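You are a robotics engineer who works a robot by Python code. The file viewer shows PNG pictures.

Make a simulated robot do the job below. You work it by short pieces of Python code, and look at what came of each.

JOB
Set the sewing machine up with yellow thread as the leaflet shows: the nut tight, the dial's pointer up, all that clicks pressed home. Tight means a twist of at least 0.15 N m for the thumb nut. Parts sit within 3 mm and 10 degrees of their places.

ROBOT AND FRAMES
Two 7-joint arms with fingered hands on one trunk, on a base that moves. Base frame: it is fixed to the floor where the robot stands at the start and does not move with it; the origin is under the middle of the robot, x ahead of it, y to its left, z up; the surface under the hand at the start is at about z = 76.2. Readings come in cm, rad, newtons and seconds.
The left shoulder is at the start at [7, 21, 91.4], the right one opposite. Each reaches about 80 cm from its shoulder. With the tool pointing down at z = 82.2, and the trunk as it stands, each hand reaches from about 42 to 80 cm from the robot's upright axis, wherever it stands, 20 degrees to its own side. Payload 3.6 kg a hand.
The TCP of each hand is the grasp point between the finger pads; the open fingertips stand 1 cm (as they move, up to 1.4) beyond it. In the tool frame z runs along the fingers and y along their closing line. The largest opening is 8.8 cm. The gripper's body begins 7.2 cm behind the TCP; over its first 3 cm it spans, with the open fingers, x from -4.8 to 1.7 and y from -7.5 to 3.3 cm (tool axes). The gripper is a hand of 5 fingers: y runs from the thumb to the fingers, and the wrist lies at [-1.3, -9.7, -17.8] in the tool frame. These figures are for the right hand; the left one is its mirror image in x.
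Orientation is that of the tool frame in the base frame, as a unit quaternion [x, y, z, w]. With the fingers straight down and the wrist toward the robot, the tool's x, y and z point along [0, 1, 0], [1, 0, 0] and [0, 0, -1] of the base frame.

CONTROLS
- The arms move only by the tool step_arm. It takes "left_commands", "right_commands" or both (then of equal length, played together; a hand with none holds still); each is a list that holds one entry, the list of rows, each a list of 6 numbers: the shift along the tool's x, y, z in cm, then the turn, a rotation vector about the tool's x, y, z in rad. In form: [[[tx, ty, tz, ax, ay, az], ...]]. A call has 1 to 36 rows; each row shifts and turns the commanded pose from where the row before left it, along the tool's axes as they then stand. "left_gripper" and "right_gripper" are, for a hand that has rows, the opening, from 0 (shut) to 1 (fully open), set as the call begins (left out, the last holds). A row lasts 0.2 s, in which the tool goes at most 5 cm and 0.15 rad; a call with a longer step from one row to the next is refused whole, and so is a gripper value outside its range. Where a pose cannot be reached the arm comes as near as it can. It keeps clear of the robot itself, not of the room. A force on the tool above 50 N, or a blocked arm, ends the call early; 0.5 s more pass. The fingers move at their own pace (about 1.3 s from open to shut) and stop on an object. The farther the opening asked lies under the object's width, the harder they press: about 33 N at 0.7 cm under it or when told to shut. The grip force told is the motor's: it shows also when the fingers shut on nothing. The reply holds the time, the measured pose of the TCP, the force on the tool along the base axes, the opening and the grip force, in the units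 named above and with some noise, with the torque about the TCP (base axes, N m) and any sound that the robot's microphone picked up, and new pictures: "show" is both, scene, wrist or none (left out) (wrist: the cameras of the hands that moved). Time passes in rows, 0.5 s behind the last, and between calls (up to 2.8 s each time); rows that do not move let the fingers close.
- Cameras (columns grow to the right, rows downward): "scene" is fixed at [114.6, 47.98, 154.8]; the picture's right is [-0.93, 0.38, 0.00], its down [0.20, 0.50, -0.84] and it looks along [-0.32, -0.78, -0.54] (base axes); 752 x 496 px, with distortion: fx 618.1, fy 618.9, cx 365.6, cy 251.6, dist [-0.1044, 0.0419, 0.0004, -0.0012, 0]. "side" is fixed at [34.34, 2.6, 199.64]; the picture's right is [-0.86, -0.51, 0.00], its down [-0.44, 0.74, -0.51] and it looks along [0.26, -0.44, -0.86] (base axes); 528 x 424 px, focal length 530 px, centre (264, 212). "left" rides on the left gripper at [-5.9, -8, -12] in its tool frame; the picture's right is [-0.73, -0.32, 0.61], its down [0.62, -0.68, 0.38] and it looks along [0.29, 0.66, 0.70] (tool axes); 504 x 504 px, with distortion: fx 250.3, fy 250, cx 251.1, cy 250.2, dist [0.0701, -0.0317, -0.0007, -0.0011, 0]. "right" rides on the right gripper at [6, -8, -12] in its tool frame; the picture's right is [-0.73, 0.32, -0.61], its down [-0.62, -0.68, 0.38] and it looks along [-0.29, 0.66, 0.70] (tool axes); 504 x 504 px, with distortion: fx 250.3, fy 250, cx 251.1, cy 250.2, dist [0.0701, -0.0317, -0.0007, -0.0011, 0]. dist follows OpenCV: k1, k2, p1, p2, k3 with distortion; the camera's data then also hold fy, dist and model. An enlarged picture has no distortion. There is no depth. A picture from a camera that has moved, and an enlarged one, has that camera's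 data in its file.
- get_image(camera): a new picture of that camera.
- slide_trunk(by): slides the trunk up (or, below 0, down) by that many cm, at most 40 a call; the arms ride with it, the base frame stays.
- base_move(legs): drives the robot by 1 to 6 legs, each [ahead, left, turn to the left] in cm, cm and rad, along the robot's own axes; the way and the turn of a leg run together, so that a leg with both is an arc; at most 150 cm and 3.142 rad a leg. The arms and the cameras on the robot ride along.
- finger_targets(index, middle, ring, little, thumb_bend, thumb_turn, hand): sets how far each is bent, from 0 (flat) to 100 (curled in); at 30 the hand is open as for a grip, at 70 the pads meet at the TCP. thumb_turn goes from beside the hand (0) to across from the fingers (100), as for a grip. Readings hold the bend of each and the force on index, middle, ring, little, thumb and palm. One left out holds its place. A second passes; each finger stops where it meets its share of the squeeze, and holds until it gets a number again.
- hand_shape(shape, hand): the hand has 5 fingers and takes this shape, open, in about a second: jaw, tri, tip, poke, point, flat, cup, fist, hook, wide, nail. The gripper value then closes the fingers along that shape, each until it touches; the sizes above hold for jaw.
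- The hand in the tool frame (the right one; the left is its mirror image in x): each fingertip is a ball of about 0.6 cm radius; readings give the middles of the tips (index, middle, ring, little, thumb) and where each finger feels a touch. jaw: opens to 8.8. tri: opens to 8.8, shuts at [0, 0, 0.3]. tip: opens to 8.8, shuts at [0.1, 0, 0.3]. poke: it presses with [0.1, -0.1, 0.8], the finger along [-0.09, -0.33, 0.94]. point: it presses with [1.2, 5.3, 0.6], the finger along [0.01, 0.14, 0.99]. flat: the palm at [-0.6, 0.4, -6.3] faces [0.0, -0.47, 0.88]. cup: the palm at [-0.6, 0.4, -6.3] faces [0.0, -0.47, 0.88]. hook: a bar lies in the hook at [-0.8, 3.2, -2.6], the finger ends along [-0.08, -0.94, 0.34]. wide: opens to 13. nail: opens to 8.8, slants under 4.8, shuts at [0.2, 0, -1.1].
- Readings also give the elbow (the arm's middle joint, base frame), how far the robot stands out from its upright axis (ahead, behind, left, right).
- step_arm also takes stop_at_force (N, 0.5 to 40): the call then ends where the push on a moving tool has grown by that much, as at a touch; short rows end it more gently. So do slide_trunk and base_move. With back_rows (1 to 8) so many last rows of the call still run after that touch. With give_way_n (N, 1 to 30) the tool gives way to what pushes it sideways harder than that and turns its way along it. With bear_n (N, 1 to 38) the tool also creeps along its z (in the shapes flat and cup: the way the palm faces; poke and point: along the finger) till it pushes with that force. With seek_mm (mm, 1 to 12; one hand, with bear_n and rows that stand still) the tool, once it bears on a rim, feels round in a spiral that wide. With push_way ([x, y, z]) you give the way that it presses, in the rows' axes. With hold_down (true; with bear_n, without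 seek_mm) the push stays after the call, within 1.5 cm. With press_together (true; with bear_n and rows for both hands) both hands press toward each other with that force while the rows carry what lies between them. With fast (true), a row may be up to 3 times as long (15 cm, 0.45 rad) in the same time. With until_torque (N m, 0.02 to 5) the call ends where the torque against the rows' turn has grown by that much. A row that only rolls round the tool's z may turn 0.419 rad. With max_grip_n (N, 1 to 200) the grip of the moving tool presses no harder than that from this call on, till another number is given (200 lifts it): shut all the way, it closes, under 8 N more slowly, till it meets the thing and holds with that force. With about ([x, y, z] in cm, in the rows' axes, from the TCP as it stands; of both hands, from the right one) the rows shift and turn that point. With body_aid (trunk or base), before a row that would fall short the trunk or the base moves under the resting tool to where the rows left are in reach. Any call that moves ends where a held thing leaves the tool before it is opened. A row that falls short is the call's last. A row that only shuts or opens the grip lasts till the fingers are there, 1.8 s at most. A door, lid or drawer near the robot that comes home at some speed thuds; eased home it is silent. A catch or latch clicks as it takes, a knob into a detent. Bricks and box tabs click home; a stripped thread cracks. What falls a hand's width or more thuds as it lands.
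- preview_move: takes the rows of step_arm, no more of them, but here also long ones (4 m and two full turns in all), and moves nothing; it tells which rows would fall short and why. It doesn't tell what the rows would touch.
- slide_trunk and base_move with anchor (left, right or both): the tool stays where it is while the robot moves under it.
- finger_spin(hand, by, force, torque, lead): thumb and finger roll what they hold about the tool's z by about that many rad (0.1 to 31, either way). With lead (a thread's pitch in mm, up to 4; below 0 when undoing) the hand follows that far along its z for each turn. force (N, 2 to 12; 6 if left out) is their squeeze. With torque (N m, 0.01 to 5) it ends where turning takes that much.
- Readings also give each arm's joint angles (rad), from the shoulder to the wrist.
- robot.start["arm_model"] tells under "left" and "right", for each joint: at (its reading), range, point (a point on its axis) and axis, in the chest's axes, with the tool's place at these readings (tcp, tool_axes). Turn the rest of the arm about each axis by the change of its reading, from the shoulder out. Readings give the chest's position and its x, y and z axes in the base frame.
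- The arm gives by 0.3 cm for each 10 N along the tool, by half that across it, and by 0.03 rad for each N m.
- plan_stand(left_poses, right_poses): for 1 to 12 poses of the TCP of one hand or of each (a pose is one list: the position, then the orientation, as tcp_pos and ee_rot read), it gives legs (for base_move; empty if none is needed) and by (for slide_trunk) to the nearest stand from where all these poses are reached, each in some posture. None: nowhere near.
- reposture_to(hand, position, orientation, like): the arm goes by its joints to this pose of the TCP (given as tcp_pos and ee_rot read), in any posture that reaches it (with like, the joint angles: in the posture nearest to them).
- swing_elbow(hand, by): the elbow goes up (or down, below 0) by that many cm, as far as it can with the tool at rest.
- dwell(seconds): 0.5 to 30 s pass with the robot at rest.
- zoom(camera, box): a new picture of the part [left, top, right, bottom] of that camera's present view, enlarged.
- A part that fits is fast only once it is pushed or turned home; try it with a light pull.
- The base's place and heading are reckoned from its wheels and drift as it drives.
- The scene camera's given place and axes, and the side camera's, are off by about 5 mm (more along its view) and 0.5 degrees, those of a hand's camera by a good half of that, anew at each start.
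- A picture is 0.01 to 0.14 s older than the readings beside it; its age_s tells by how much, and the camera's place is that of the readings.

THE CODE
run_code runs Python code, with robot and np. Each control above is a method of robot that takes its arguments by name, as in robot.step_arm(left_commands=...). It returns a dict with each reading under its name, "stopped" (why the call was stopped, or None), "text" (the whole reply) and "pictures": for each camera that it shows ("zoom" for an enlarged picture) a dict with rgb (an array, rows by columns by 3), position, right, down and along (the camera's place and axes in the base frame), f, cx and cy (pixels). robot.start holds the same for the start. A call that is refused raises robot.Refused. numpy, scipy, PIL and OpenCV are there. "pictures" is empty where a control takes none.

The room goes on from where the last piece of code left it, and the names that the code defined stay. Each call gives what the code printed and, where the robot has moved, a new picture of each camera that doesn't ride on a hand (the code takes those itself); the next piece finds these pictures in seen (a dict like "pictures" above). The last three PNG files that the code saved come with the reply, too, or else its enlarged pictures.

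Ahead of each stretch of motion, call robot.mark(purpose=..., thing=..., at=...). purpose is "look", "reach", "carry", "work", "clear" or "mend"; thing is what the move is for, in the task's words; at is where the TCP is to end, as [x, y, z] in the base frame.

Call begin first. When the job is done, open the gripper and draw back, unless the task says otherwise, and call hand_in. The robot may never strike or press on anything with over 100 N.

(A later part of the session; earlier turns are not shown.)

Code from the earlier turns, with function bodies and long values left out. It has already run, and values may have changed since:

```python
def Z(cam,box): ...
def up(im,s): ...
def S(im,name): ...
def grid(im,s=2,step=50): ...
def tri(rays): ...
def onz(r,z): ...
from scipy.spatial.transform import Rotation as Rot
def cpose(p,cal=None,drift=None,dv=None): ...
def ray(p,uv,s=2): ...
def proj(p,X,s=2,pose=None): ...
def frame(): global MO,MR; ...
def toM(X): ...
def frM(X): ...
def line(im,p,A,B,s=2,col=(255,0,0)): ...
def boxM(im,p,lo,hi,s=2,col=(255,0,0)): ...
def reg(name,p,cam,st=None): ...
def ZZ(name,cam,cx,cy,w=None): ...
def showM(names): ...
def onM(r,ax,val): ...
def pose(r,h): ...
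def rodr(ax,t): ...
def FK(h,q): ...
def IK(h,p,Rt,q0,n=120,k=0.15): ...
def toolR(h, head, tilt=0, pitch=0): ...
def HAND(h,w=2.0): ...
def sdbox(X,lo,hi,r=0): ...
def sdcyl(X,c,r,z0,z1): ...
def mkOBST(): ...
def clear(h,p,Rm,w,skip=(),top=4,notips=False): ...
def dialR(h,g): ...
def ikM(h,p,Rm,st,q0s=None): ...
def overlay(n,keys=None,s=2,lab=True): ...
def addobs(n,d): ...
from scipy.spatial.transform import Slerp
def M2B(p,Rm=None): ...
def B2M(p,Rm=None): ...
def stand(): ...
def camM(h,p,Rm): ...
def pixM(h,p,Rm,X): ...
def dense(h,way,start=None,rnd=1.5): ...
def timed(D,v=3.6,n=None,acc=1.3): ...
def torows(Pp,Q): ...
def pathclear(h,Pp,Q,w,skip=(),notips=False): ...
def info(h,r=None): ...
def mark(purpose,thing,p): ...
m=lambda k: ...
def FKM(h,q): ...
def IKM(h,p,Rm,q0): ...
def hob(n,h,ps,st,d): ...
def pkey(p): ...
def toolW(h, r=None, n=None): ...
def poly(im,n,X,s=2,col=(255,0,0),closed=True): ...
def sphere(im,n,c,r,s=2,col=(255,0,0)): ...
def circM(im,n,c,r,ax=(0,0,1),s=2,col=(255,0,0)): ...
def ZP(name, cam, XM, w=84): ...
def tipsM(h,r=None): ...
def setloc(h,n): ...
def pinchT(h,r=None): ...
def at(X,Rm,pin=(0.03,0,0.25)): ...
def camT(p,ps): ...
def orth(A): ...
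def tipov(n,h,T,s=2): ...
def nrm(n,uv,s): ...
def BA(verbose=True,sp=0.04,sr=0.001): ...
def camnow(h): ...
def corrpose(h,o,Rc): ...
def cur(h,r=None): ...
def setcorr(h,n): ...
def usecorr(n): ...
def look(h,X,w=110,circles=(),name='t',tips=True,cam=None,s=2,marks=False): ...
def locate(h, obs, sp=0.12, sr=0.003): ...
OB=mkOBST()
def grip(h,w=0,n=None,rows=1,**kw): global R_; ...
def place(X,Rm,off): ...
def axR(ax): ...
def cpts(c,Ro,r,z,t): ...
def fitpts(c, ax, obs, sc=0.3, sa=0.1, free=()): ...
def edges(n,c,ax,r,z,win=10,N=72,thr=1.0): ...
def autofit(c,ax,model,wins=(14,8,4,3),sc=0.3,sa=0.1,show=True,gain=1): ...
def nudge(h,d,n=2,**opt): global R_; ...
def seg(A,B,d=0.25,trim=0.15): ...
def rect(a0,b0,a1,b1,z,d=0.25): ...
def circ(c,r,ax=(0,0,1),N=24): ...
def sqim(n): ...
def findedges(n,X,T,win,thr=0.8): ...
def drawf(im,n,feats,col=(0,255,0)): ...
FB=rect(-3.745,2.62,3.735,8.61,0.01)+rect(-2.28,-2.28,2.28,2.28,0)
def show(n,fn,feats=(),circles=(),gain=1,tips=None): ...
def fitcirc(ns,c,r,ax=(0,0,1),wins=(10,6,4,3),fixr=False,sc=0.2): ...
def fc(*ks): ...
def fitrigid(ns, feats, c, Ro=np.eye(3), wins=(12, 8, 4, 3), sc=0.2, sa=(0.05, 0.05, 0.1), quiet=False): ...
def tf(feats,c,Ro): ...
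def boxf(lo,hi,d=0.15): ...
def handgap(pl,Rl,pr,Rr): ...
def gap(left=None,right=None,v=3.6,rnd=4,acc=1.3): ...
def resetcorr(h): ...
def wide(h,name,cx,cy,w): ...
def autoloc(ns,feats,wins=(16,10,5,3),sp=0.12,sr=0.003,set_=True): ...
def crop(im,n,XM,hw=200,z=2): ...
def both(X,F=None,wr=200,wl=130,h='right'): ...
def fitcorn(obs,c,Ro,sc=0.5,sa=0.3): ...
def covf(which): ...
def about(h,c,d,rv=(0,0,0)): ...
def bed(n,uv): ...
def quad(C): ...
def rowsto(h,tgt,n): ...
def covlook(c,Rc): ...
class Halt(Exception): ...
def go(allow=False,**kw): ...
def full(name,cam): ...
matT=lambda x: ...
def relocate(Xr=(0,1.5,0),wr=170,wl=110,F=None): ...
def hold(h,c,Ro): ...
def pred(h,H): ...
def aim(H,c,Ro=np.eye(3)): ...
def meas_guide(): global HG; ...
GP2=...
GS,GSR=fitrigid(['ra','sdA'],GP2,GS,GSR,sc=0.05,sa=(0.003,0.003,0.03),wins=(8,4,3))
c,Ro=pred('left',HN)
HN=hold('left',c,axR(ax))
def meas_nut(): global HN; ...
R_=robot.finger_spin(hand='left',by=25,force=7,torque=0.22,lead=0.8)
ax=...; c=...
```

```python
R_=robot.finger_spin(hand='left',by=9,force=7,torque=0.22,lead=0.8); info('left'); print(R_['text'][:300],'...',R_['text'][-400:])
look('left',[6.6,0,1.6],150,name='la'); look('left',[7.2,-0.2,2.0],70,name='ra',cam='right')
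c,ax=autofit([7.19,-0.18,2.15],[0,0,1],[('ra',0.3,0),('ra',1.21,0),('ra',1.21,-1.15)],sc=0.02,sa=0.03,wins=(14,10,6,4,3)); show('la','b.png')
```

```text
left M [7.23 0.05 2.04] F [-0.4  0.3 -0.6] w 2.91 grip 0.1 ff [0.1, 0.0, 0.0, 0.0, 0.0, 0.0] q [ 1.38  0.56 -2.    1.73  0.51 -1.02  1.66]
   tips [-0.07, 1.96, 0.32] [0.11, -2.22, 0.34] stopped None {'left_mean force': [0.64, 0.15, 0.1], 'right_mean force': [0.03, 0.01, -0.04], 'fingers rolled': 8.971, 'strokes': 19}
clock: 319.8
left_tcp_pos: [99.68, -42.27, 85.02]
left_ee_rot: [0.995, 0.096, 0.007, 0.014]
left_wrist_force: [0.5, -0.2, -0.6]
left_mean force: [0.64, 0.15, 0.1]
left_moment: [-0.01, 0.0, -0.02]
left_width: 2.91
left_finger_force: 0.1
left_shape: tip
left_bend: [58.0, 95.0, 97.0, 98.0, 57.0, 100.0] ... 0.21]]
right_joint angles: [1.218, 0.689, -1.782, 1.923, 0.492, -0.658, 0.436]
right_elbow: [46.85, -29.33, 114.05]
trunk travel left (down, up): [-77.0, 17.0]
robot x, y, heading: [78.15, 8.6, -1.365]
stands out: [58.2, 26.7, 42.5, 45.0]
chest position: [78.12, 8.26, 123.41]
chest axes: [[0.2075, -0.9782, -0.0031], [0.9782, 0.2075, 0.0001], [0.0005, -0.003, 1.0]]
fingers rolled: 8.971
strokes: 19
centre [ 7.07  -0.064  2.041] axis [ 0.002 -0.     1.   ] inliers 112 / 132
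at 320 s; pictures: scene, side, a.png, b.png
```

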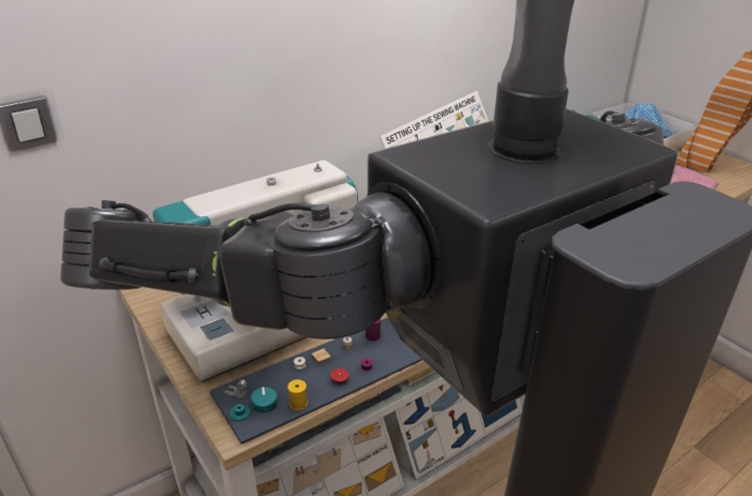

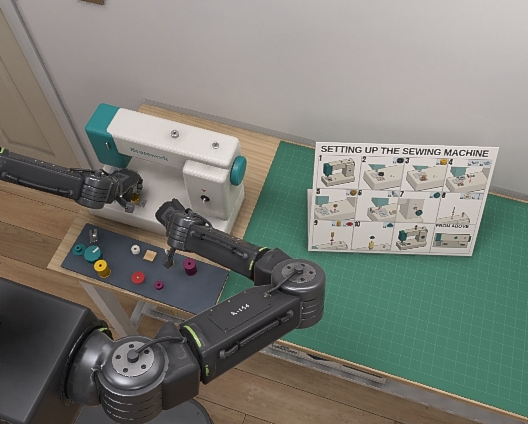

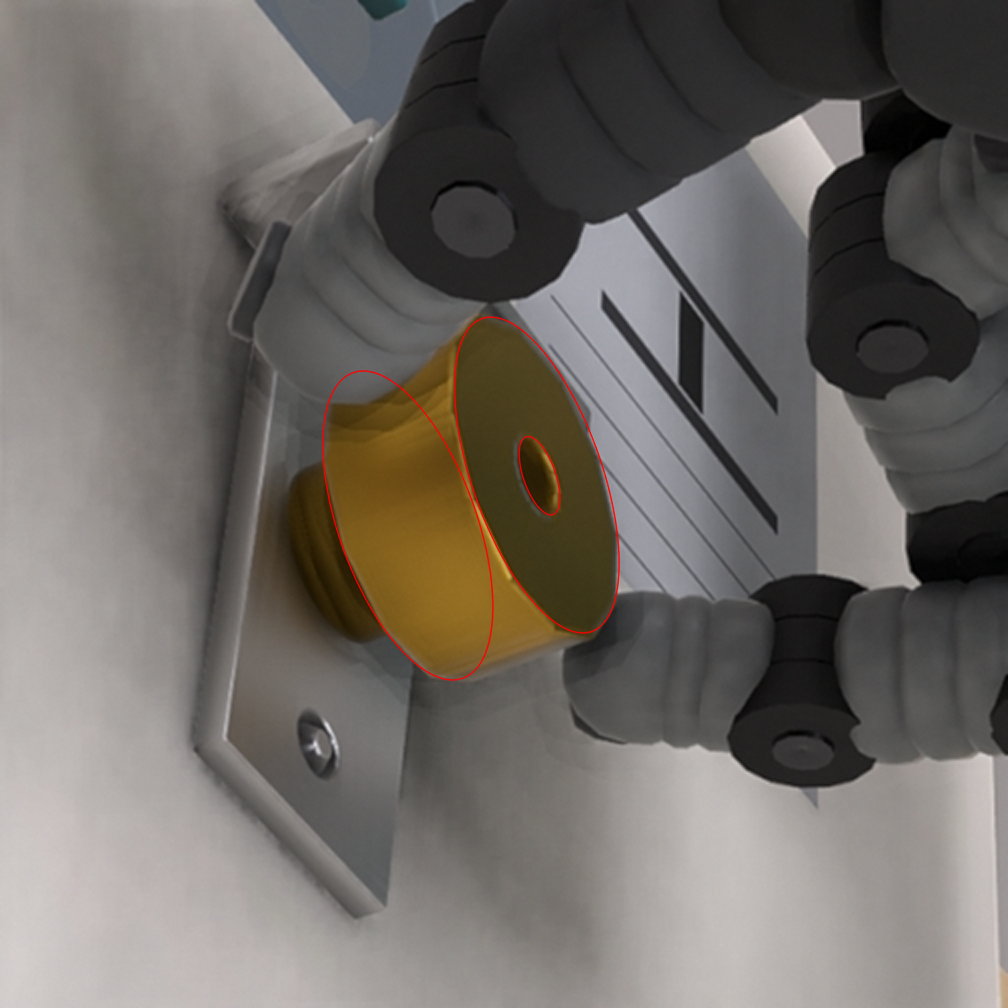

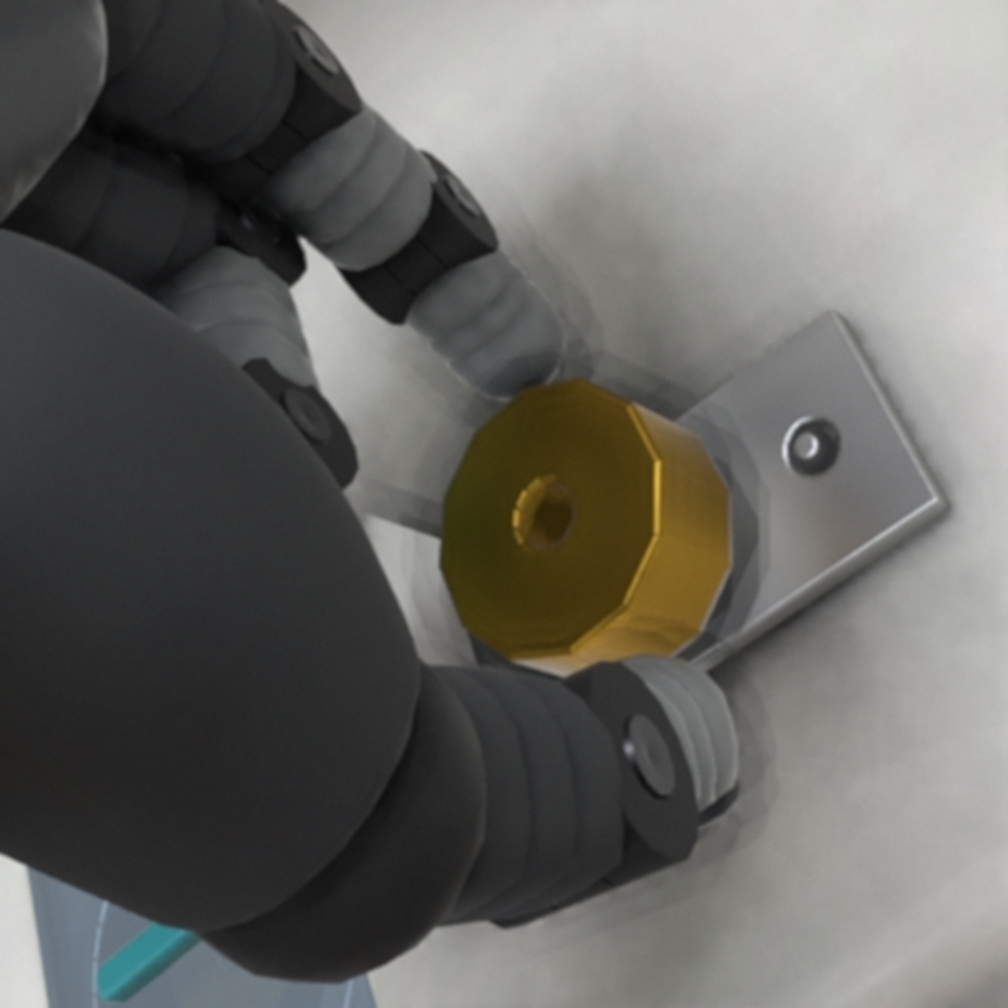

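```python
wide('left','lm',215,370,190); autoloc(['la','lm'],tf(GP2,GS,GSR)+FB,wins=(14,8,4,3))
NT=np.array([7.2,-0.2,2.14])
def nutang(n,uvs):
    a=[]
    for uv in uvs:
        X=onM(ray(n,uv),2,2.13)-NT; a.append(np.degrees(np.arctan2(X[1],X[0]))%30)
    return np.round(a,1)
print(nutang('la',[(657,461),(655,538),(626,603),(574,652),(632,404),(581,379)]))
p,Rm=cur('left'); print(p,Rm.T@(NT-p),np.degrees(np.arctan2(Rm[1,1],Rm[0,1])))
grip('left',0,n=25,rows=2); print(R_['left_moment'])
```

```text
left located: inliers 117 / 150 of 248; corr left tcp shift [ 0.005 -0.141  0.081] total [ 0.03 -0.12  0.07] [-0.06  0.34 -0.18]
[15.5 13.7 15.8 16.2 14.4 15. ]
[ 7.23819759 -0.08761001  2.12190215] [ 0.03433092 -0.11319487 -0.02064967] 87.88058533904868
left M [ 7.32 -0.33  2.1 ] F [1.7 0.8 0. ] w 1.45 grip 25.4 ff [24.9, 0.0, 0.0, 0.0, 24.0, 0.1] q [ 1.38  0.56 -2.    1.73  0.51 -1.01  1.66]
   tips [-0.01, 1.26, 0.33] [0.22, -1.71, 0.2] stopped None {'left_mean force': [-0.81, 0.06, 0.16], 'left_touch': [[0.04, 1.05, 0.33], None, None, None, [0.05, -1.32, 0.15]], 'right_mean force': [0.02, 0.27, 0.03], "left joints allow a turn about the tool's z of": [0.873, -1.745]}
[0.03, 0.0, -0.12]
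at 321 s; pictures: scene, side, 455_zoom.png
```

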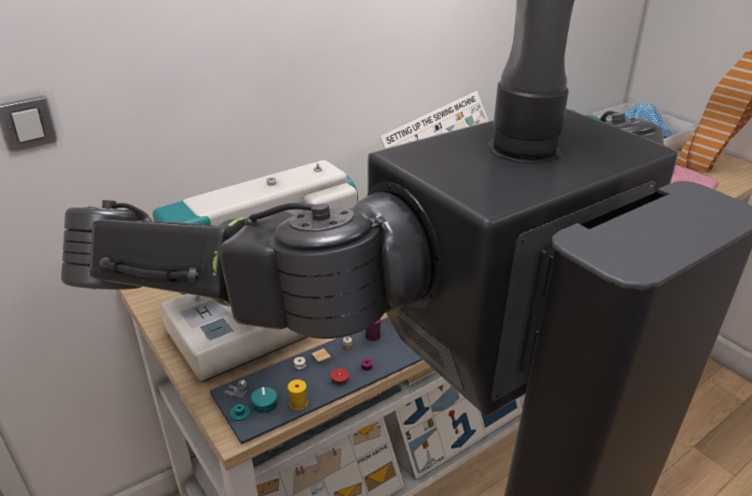

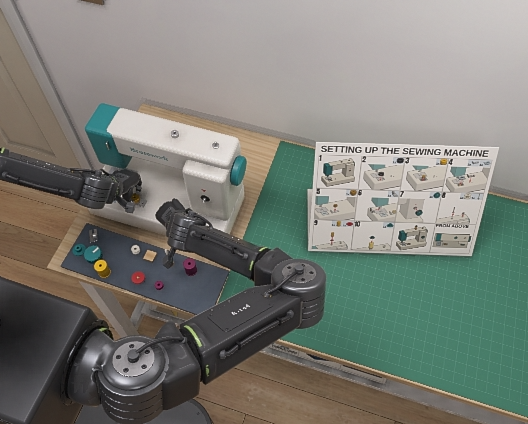

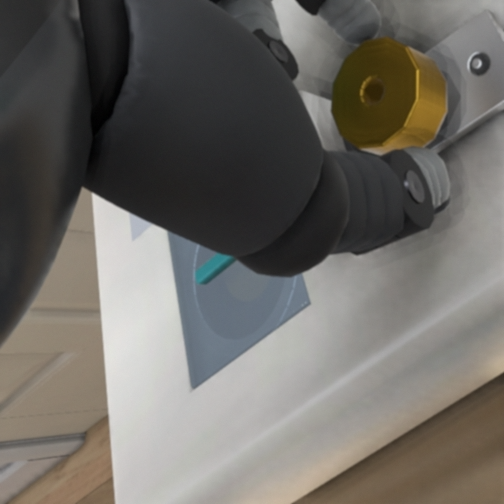

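```python
R_=robot.step_arm(left_commands=[[[0,0,0,0,0,0.04]]*18],until_torque=0.30,about=[0.03,-0.1,0]); info('left'); print(R_['left_moment'])
p,Rm=cur('left'); print('heading',np.degrees(np.arctan2(Rm[1,1],Rm[0,1])))
look('left',[6.6,0,1.6],150,name='la'); look('left',[7.2,-0.2,2.0],70,name='ra',cam='right'); show('la','a.png'); show('ra','b.png')
```

```text
left M [ 7.24 -0.3   2.13] F [ 0.1 -0.9  0.8] w 1.41 grip 25.5 ff [25.9, 0.0, 0.0, 0.1, 26.5, 0.0] q [ 1.57  0.59 -2.24  1.65  0.76 -0.36  0.97]
   tips [-0.01, 1.26, 0.33] [-0.37, -1.49, 0.22] stopped None {'left_touch': [[-0.16, 1.15, 0.29], None, None, None, [-0.4, -1.15, 0.21]], "left joints allow a turn about the tool's z of": [0.175, -2.443]}
[-0.01, 0.0, 0.2]
heading 46.99080668629464
at 326 s; pictures: scene, side, a.png, b.png
```

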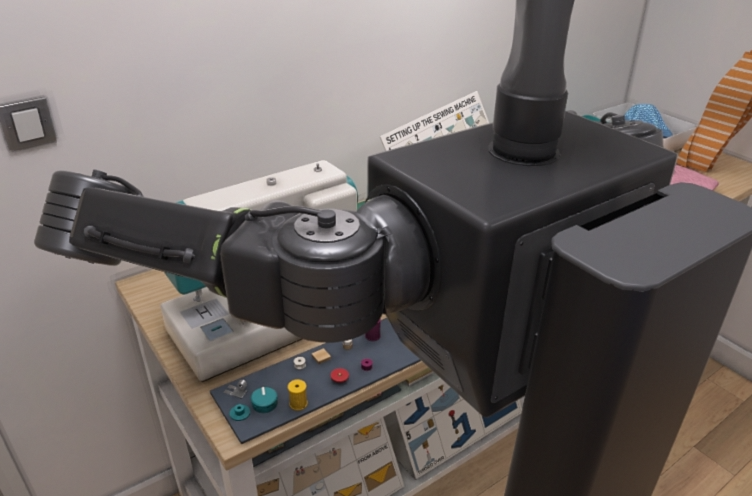

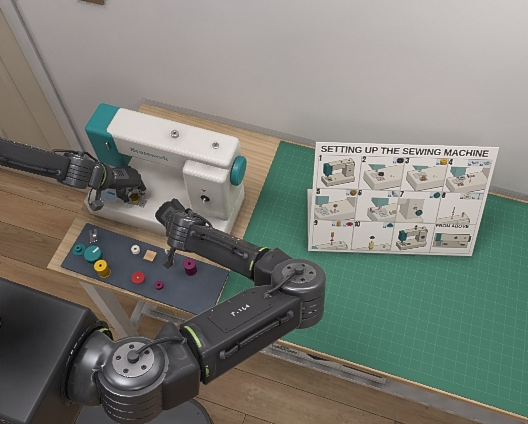

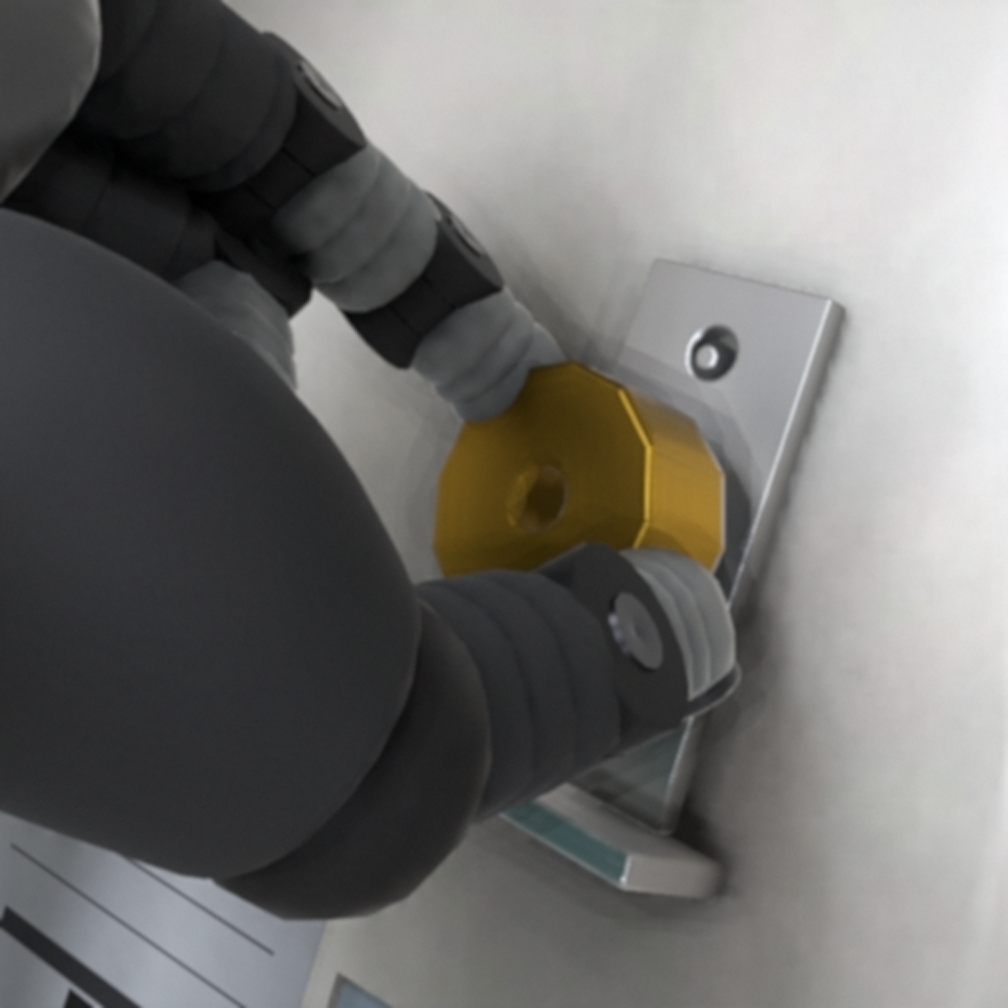

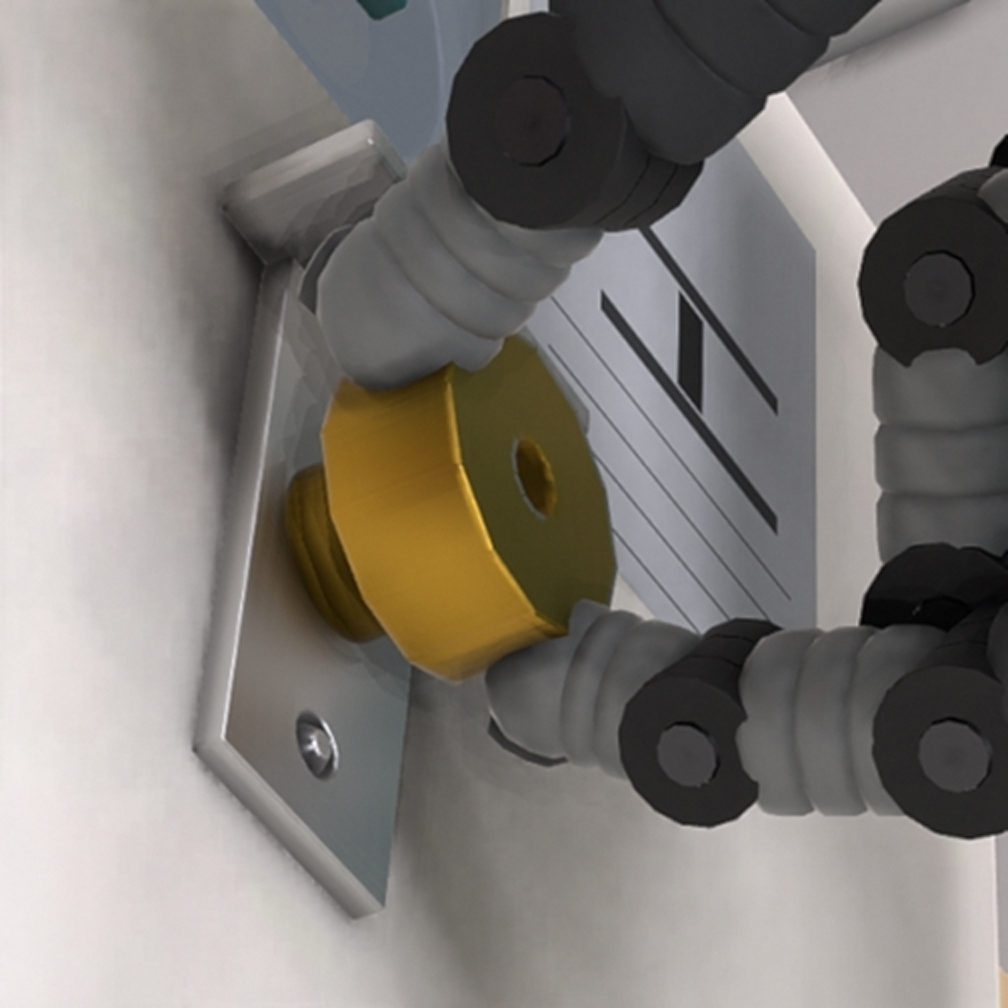

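```python
R_=robot.dwell(seconds=0.7); info('left'); print(R_['left_moment'])
p,Rm=cur('left'); print(clear('left',p,Rm,2.0,notips=True))
print(nutang('la',[(649,445),(645,520),(625,390),(574,363)]))
```

```text
left M [ 7.27 -0.31  2.13] F [-0.2 -1.7 -0.4] w 1.4 grip 24.8 ff [25.4, 0.0, 0.0, 0.0, 26.6, 0.0] q [ 1.57  0.59 -2.24  1.65  0.76 -0.36  0.97]
   tips [-0.01, 1.26, 0.33] [-0.06, -1.62, 0.19] stopped None {'left_mean force': [-0.7, 1.47, 0.04], 'left_touch': [[-0.04, 1.1, 0.25], None, None, None, [0.0, -1.19, 0.24]], 'right_mean force': [0.01, -0.06, 0.15]}
[0.03, -0.01, 0.25]
[(1.28, 'head', 'palm3'), (1.51, 'fence', 'tprox'), (1.86, 'stud', 'imid'), (2.15, 'plate', 'imid')]
[29.5  1.3 25.6 26.2]
at 327 s; pictures: scene, side
```

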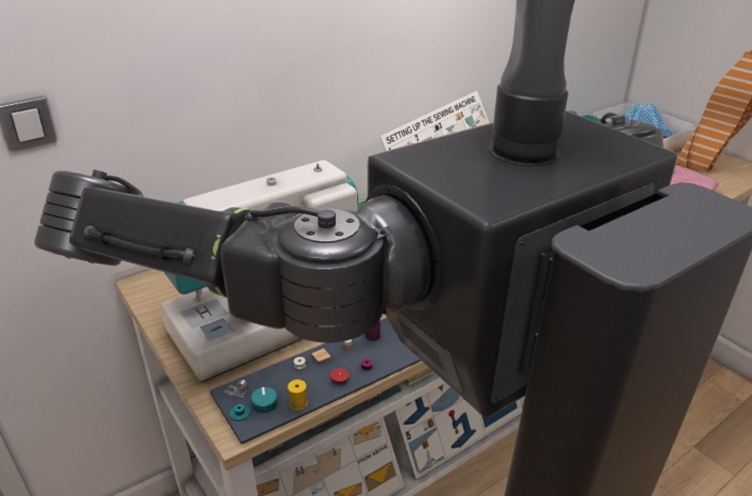

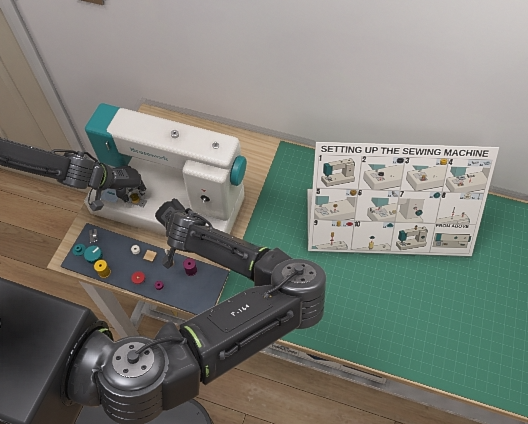

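```python
mark('clear','thumb nut',cur('left')[0]+[0,-2,3])
grip('left',3.4,n=10,rows=1); print(R_['left_moment'])
OB['nut']=('c',np.array([7.2,-0.2,0]),1.25,0.3,2.15); OB.pop('stud',None)
T3=lambda *o: (lambda x,e:(toM(x).round(3),np.round(e,2)))(*tri([ray(*k) for k in o]))
FC={}
for k,o in {'toeA_out':[('l_foot',(291,464)),('sc_foot',(437,346)),('sd_foot',(535,182))],'toeA_in':[('l_foot',(273,555)),('sc_foot',(402,386)),('sd_foot',(500,188))],
 'toeB_in':[('l_foot',(257,644)),('sc_foot',(368,429)),('sd_foot',(469,197))],'toeB_out':[('l_foot',(239,740)),('sc_foot',(332,469)),('sd_foot',(434,203))],
 'heelA':[('l_foot',(778,565)),('sc_foot',(733,441)),('sd_foot',(552,339))],'heelB':[('l_foot',(737,874)),('sc_foot',(633,570)),('sd_foot',(451,361))],'midB':[('l_foot',(428,790)),('sc_foot',(455,516))],
 'ptr_out':[('l_dial',(669,310)),('sc_foot',(989,389)),('sd_foot',(561,434))],'ptr_in':[('l_dial',(779,511)),('sc_foot',(1000,508)),('sd_foot',(490,493))],'cap':[('l_dial',(421,897)),('sc_foot',(589,731)),('sd_foot',(288,434))]}.items():
    FC[k],e=T3(*o); print(k,FC[k],e)
print('needle tip',T3(('l_ps',(621,594)),('r_ps',(427,337))))
print('needle bar end',T3(('l_ps',(352,418)),('r_ps',(708,222))))
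print('pbar end',T3(('l_ps',(603,537)),('r_ps',(455,541))))
print('stud tip',T3(('l_ps',(447,598)),('r_ps',(540,412))))
```

```text
left M [ 7.17 -0.23  2.08] F [0.4 0.3 0.2] w 3.43 grip 0.0 ff [0.0, 0.0, 0.1, 0.1, 0.0, 0.0] q [ 1.57  0.59 -2.25  1.65  0.77 -0.35  0.97]
   tips [-0.1, 2.24, 0.46] [0.01, -2.47, 0.26] stopped None {'left_mean force': [-0.15, 0.59, -0.18], 'right_mean force': [0.08, 0.09, -0.08], "left joints allow a turn about the tool's z of": [0.175, -2.443]}
[-0.01, 0.01, 0.0]
toeA_out [-1.992 -8.157 -6.039] [0.01 0.   0.01]
toeA_in [-2.557 -8.53  -5.99 ] [0.01 0.01 0.02]
toeB_in [-3.096 -8.868 -6.038] [0.01 0.   0.01]
toeB_out [-3.661 -9.245 -5.98 ] [0.02 0.   0.02]
heelA [ -0.025 -11.254  -6.007] [0.01 0.01 0.01]
heelB [ -1.681 -12.324  -6.003] [0.02 0.01 0.02]
midB [ -2.863 -10.492  -6.07 ] [0.01 0.01]
ptr_out [  1.891 -13.687  -4.361] [0.01 0.03 0.02]
ptr_in [  1.206 -15.266  -4.331] [0.01 0.01 0.01]
cap [ -3.37  -15.156  -4.854] [0.01 0.01 0.  ]
needle tip (array([-0.023,  5.842,  2.174]), array([0.01, 0.01]))
needle bar end (array([-0.035,  5.841,  4.235]), array([0., 0.]))
pbar end (array([0.019, 7.695, 1.529]), array([0.01, 0.01]))
stud tip (array([-0.899,  7.702,  2.188]), array([0., 0.]))
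at 329 s; pictures: scene, side
```

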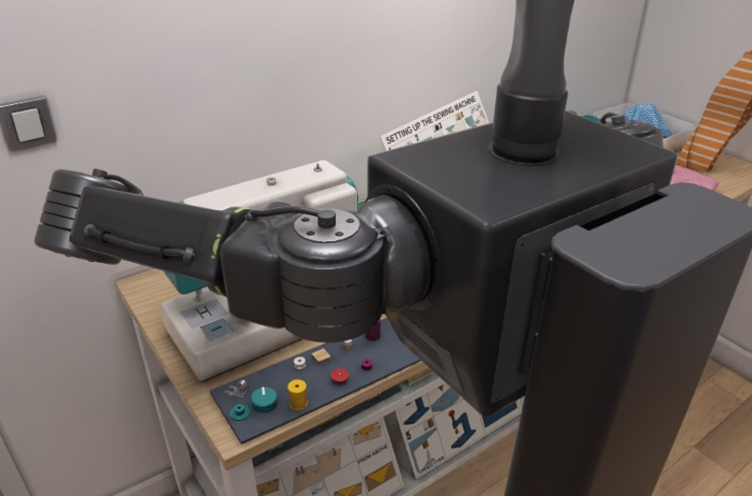

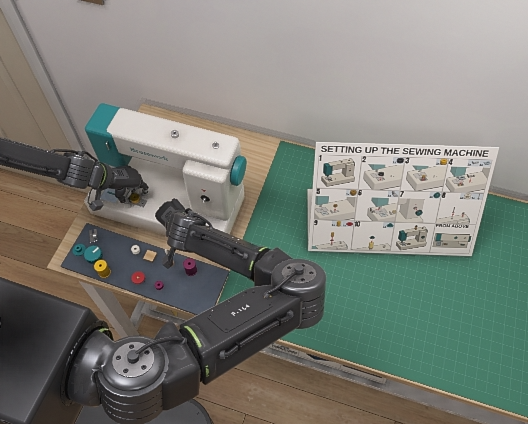

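```python
u=((FC['toeA_out']+FC['toeB_out'])-(FC['heelA']+FC['heelB']))[:2]; hd=np.degrees(np.arctan2(u[1],u[0])); print('toes',hd)
FR=rodr([0,0,1],np.radians(hd+90))   # foot frame: x hole direction, y heel, z up
xdir=FR[:,0]
o,d=ray('sc_foot',(622,372)); o=toM(o); d=d@MR
x,e=tri([ray('sc_foot',(622,372)),ray('l_foot',(572,617))]); F0=toM(x); print('mouth',F0,e)
for r0 in(0.69,0.28): print(fitcirc(['sc_foot'] if r0<.5 else ['sc_foot','l_foot','sd_foot'],F0,r0,ax=xdir,sc=0.05))
for k in FC:
    if k[:2] in('to','he','mi'): print(k,(FR.T@(FC[k]-F0)).round(2))
for z in(-0.72,-0.9): print(z,(lambda t:(FR.T@(t[0]-F0),t[1:]))(fitcirc(['sc_foot','l_foot','sd_foot'],F0+xdir*z,0.69,ax=xdir,sc=0.05,wins=(6,4,3))))
for n,fn in(('sc_foot','a.png'),('l_foot','b.png')): show(n,fn,circles=[(F0,0.69,xdir),(F0,0.28,xdir),(F0-0.9*xdir,0.69,xdir)])
PS=np.array([-0.5,7.7,2.19]); im=np.hstack([show(n,None,circles=[(PS,0.55,(1,0,0)),(PS+[0.18,0,0],0.55,(1,0,0)),(PS+[-0.4,0,0],0.26,(1,0,0)),([0,7.7,1.53],0.32)],gain=1.3)[250:750,250:750] for n in('l_ps','r_ps')]); S(up(im,2),'c.png')
```

```text
toes 122.58210848369117
mouth [ -1.01759731 -11.00067965  -4.6459104 ] [np.float64(0.011666477073948385), np.float64(0.01166647707393047)]
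(array([ -1.03433019, -10.96145403,  -4.69068342]), np.float64(0.744612814396859), '101/116')
(array([ -1.04571384, -10.99305047,  -4.64468804]), np.float64(0.3041012125381585), '44/46')
toeA_out [-0.71 -2.92 -1.39]
toeA_in [-0.03 -2.91 -1.34]
toeB_in [ 0.6  -2.92 -1.39]
toeB_out [ 1.28 -2.9  -1.33]
heelA [-0.7   0.75 -1.36]
heelB [ 1.27  0.76 -1.36]
midB [ 1.28 -1.42 -1.42]
-0.72 (array([-0.71589339, -0.0130975 ,  0.02473853]), (np.float64(0.6975910140150025), '57/79'))
-0.9 (array([-0.91597237, -0.03612418, -0.01265892]), (np.float64(0.6776995647493564), '89/99'))
at 329 s; pictures: a.png, b.png, c.png
```

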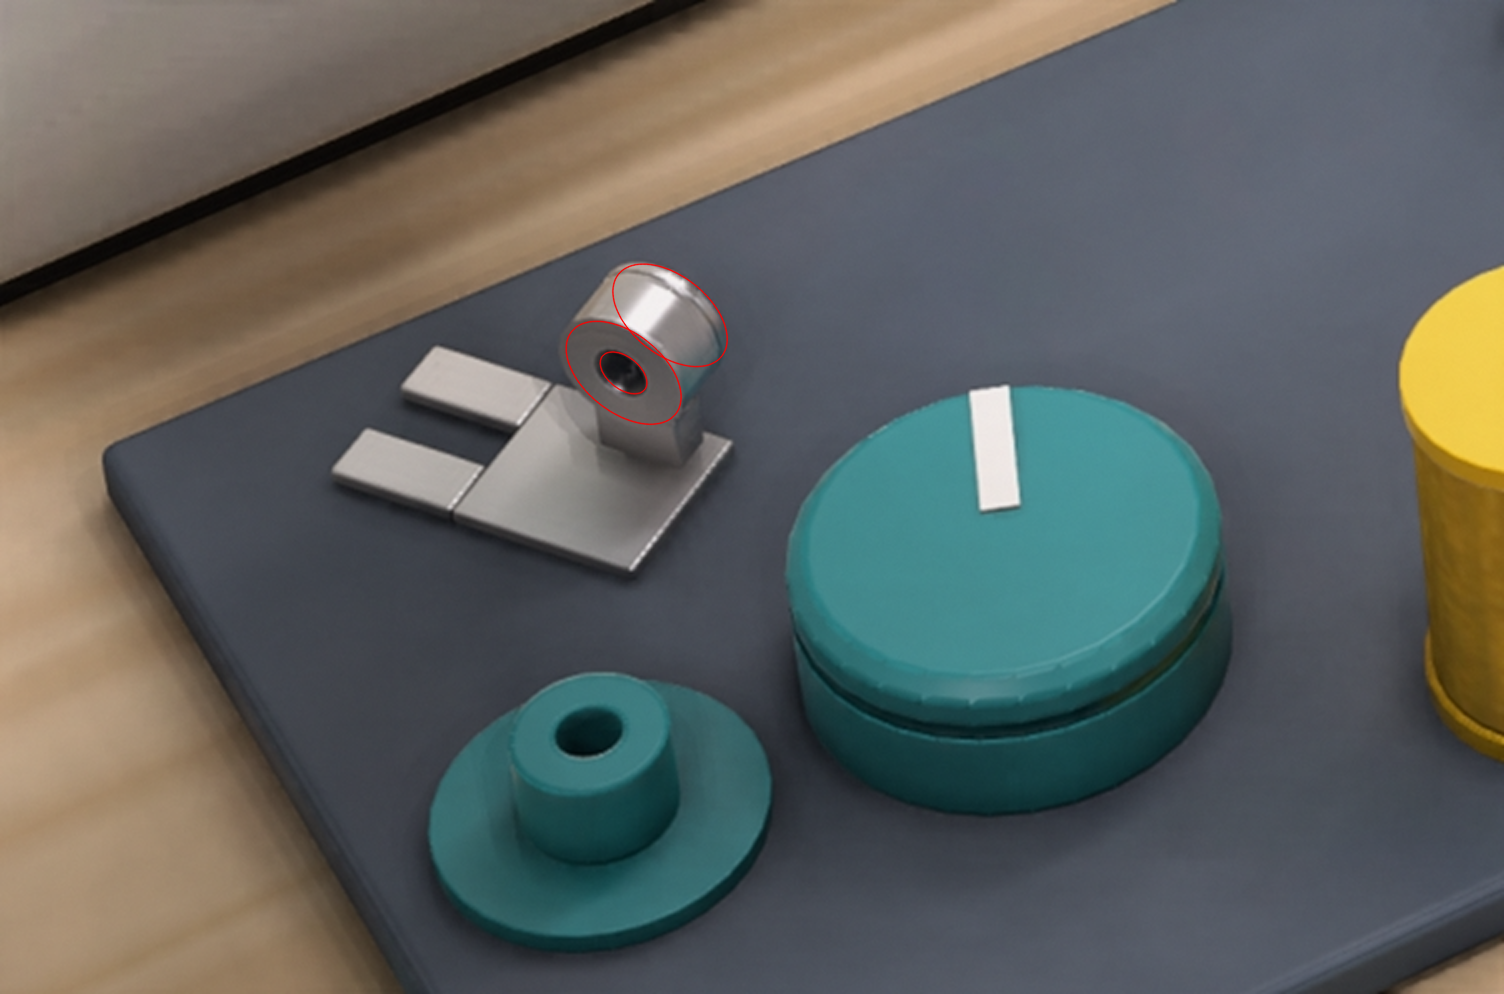

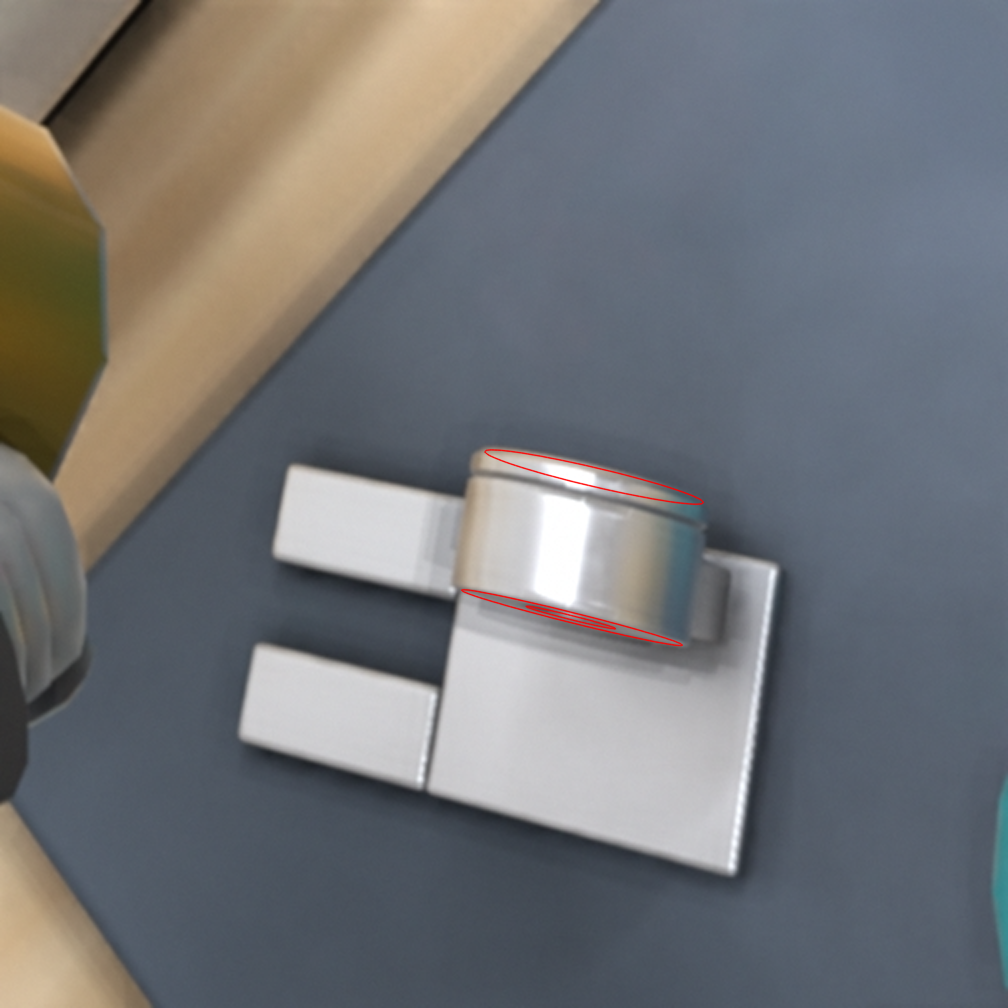

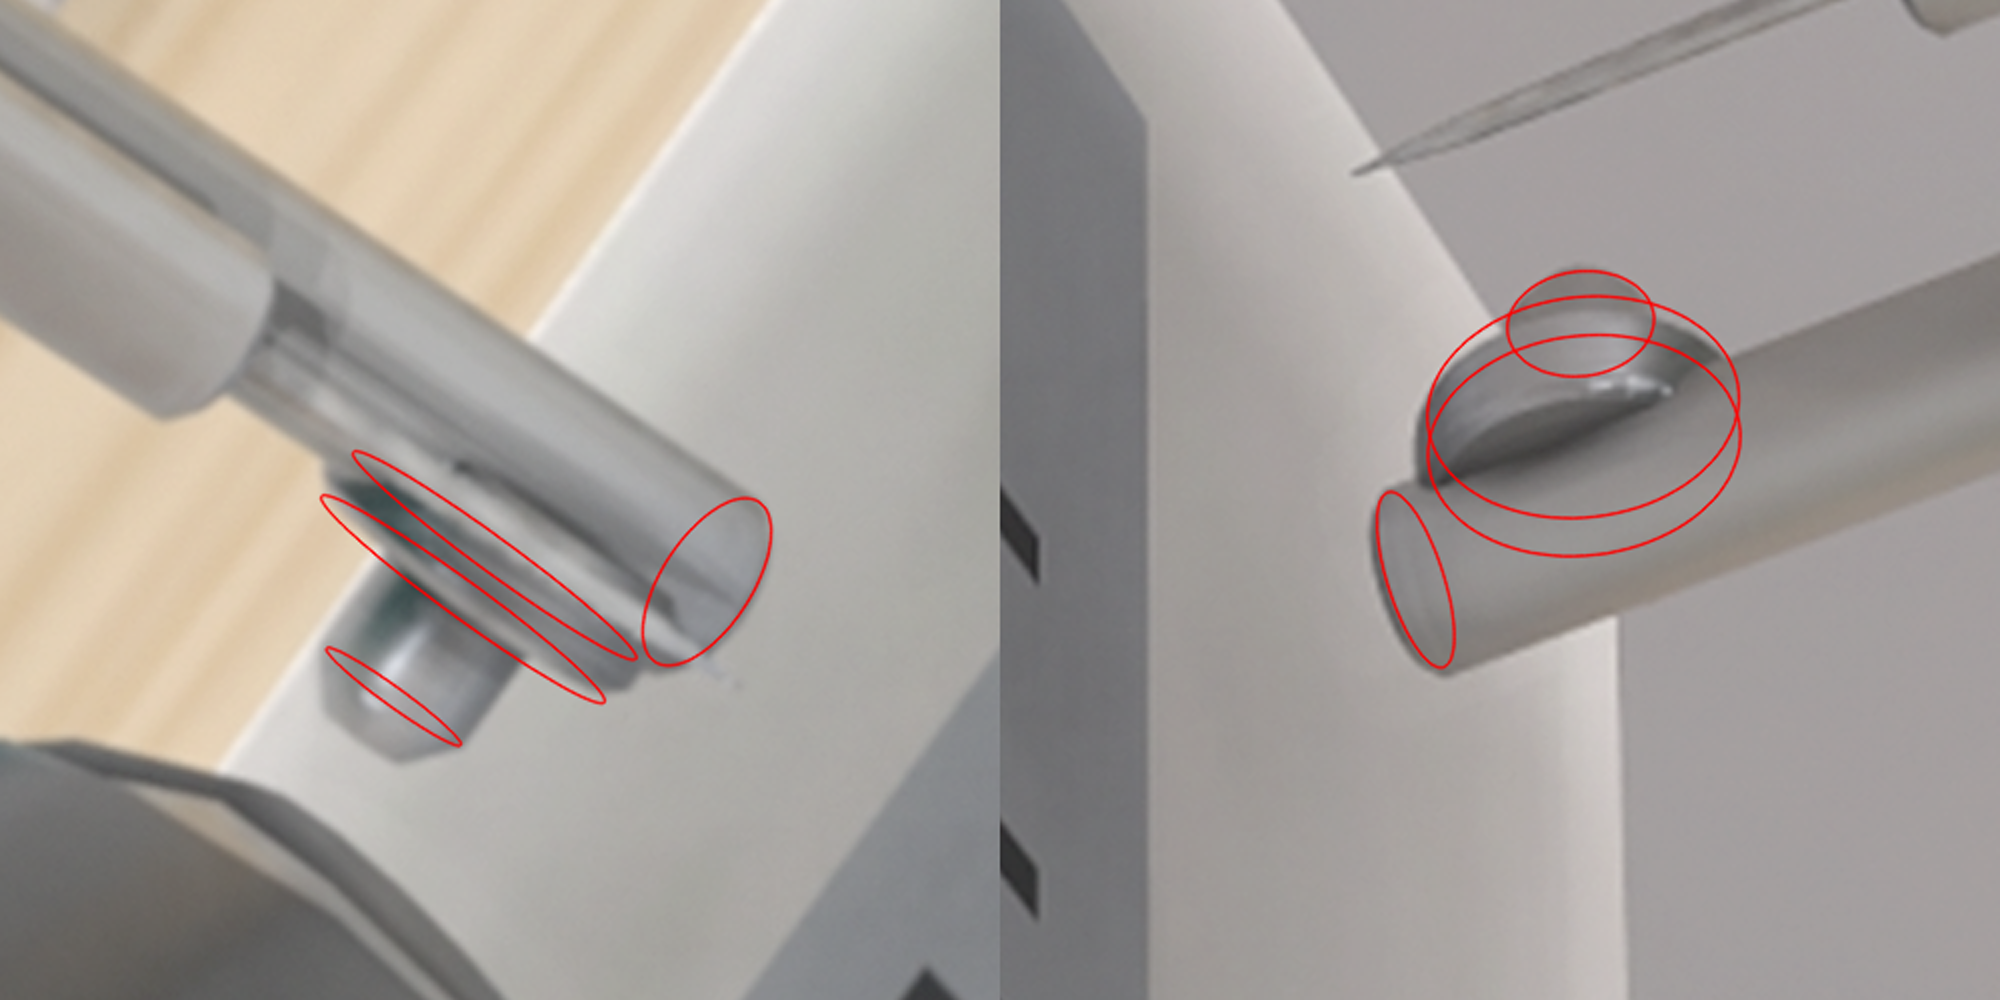

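```python
F0=np.array([-1.035,-10.98,-4.65]); PS=np.array([-0.5,7.70,2.16])
DI=np.r_[(FC['ptr_in']-(FC['ptr_out']-FC['ptr_in'])/np.linalg.norm(FC['ptr_out']-FC['ptr_in'])*0.35)[:2],-4.36]
DI,r,q=fitcirc(['sd_foot','sc_foot','l_dial'],DI,2.07,wins=(14,8,4,3)); print('dial',DI,r,q)
OB['dial']=('c',DI,2.22,-6.24,-4.33); OB['cap']=('c',FC['cap'],1.7,-6.24,-5.99); OB['caphub']=('c',FC['cap'],0.8,-6.24,-4.85); OB.pop('foot',None)
OB['needle']=('c',np.array([0,5.84]),0.08,2.15,7); OB['nbar']=('c',np.array([0,5.84]),0.3,4.2,7); OB['pbar']=('c',np.array([0,7.7]),0.33,1.5,7); OB['pflange']=('b',np.array([-0.5,7.15,1.6]),np.array([0,8.25,2.7]),0.1)
FP=F0+FR@[-0.42,0,0]
q0=np.array(R_['left_joint angles'])
for tl in(-30,-20,-10,0,10):
  for pt in(-10,0,10):
    Rm=toolR('left',-57.4,tl,pt); p,_=at(FP,Rm); q=q0.copy(); pc,Rc=cur('left'); sl=Slerp([0,1],Rot.from_matrix([Rc,Rm]))
    for s in np.linspace(0,1,10): q,err,mg,_=IKM('left',pc+(p-pc)*s,sl(s).as_matrix(),q)
    Rm2=toolR('left',90,tl,pt); p2,_=at([-3.9,-0.5,1.58],Rm2); q2,err2,mg2,_=IKM('left',p2,Rm2,q0)
    print(tl,pt,q.round(2),round(err,2),round(mg,2),clear('left',p,Rm,2.2,top=2),'|',round(err2,2),round(mg2,2),clear('left',p2,Rm2,2.2,top=1,notips=True))
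print([np.round(x,2).tolist() for x in robot.start['arm_model']['left']['range']])
```

```text
dial [  1.09925381 -15.49489635  -4.56313614] 2.1994012385464528 114/122
-30 -10 [ 0.72  0.91 -1.26  1.56  1.8  -0.99 -2.37] 0.0 0.43 [(-0.35, 'dial', 'imid'), (0.68, 'table', 'idist')] | 0.0 0.13 [(-0.27, 'head', 'mprox')]
-30 0 [ 0.8   0.84 -1.33  1.37  2.02 -1.16 -2.55] 0.0 0.26 [(0.03, 'dial', 'imid'), (0.93, 'table', 'idist')] | 0.0 0.06 [(0.9, 'head', 'mprox')]
-30 10 [ 0.9   0.74 -1.46  1.13  2.21 -1.34 -2.72] 0.0 0.07 [(0.38, 'dial', 'idist'), (0.72, 'table', 'tdist')] | 0.65 0.0 [(1.76, 'bed', 'tprox')]
-20 -10 [ 0.91  0.86 -1.48  1.54  1.77 -1.03 -2.18] 0.0 0.38 [(-0.26, 'dial', 'imid'), (0.67, 'table', 'idist')] | 0.0 0.19 [(-0.27, 'head', 'mprox')]
-20 0 [ 0.96  0.79 -1.52  1.35  2.   -1.18 -2.38] 0.0 0.24 [(0.16, 'dial', 'idist'), (0.94, 'table', 'idist')] | 0.0 0.13 [(0.9, 'head', 'mprox')]
-20 10 [ 1.01  0.69 -1.61  1.11  2.21 -1.35 -2.56] 0.0 0.06 [(0.45, 'dial', 'idist'), (0.71, 'table', 'tdist')] | 0.0 0.11 [(1.87, 'bed', 'tprox')]
-10 -10 [ 1.07  0.77 -1.67  1.49  1.78 -1.09 -2.04] 0.0 0.32 [(-0.18, 'dial', 'imid'), (0.67, 'table', 'idist')] | 0.0 0.28 [(-0.18, 'head', 'mprox')]
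-10 0 [ 1.09  0.71 -1.69  1.3   2.02 -1.22 -2.24] 0.0 0.19 [(0.22, 'dial', 'idist'), (0.96, 'table', 'idist')] | 0.0 0.25 [(0.93, 'head', 'mprox')]
-10 10 [ 1.1   0.61 -1.75  1.06  2.23 -1.39 -2.42] 0.0 0.03 [(0.49, 'dial', 'idist'), (0.7, 'table', 'tdist')] | 0.0 0.26 [(1.81, 'head', 'iprox')]
0 -10 [ 1.19  0.66 -1.83  1.41  1.84 -1.17 -1.94] 0.0 0.25 [(-0.11, 'dial', 'imid'), (0.68, 'table', 'idist')] | 0.0 0.39 [(0.16, 'head', 'iprox')]
0 0 [ 1.18  0.6  -1.84  1.21  2.06 -1.28 -2.13] 0.0 0.13 [(0.28, 'dial', 'idist'), (0.48, 'head', 'wrist')] | 0.0 0.4 [(1.06, 'head', 'iprox')]
0 10 [ 1.18  0.5  -1.92  0.96  2.3  -1.41 -2.32] 0.88 0.0 [(-1.11, 'head', 'wrist'), (0.53, 'dial', 'idist')] | 0.0 0.43 [(1.76, 'head', 'iprox')]
10 -10 [ 1.27  0.52 -1.98  1.29  1.92 -1.25 -1.87] 0.0 0.17 [(-0.06, 'dial', 'imid'), (0.7, 'table', 'idist')] | 0.0 0.52 [(0.41, 'head', 'iprox')]
10 0 [ 1.24  0.47 -1.97  1.09  2.12 -1.36 -2.06] 0.0 0.05 [(-1.39, 'head', 'wrist'), (0.06, 'lever', 'wrist')] | 0.0 0.57 [(1.21, 'head', 'iprox')]
10 10 [ 1.24  0.36 -2.13  0.82  2.43 -1.41 -2.27] 4.18 0.0 [(-3.6, 'head', 'wrist'), (0.58, 'dial', 'idist')] | 0.0 0.61 [(1.86, 'head', 'iprox')]
[[-1.15, 2.97], [-0.4, 2.57], [-2.57, 2.57], [0.03, 2.51], [-2.86, 2.86], [-1.41, 1.41], [-3.0, 3.0]]
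at 329 s; pictures: none, as the robot has not moved
```

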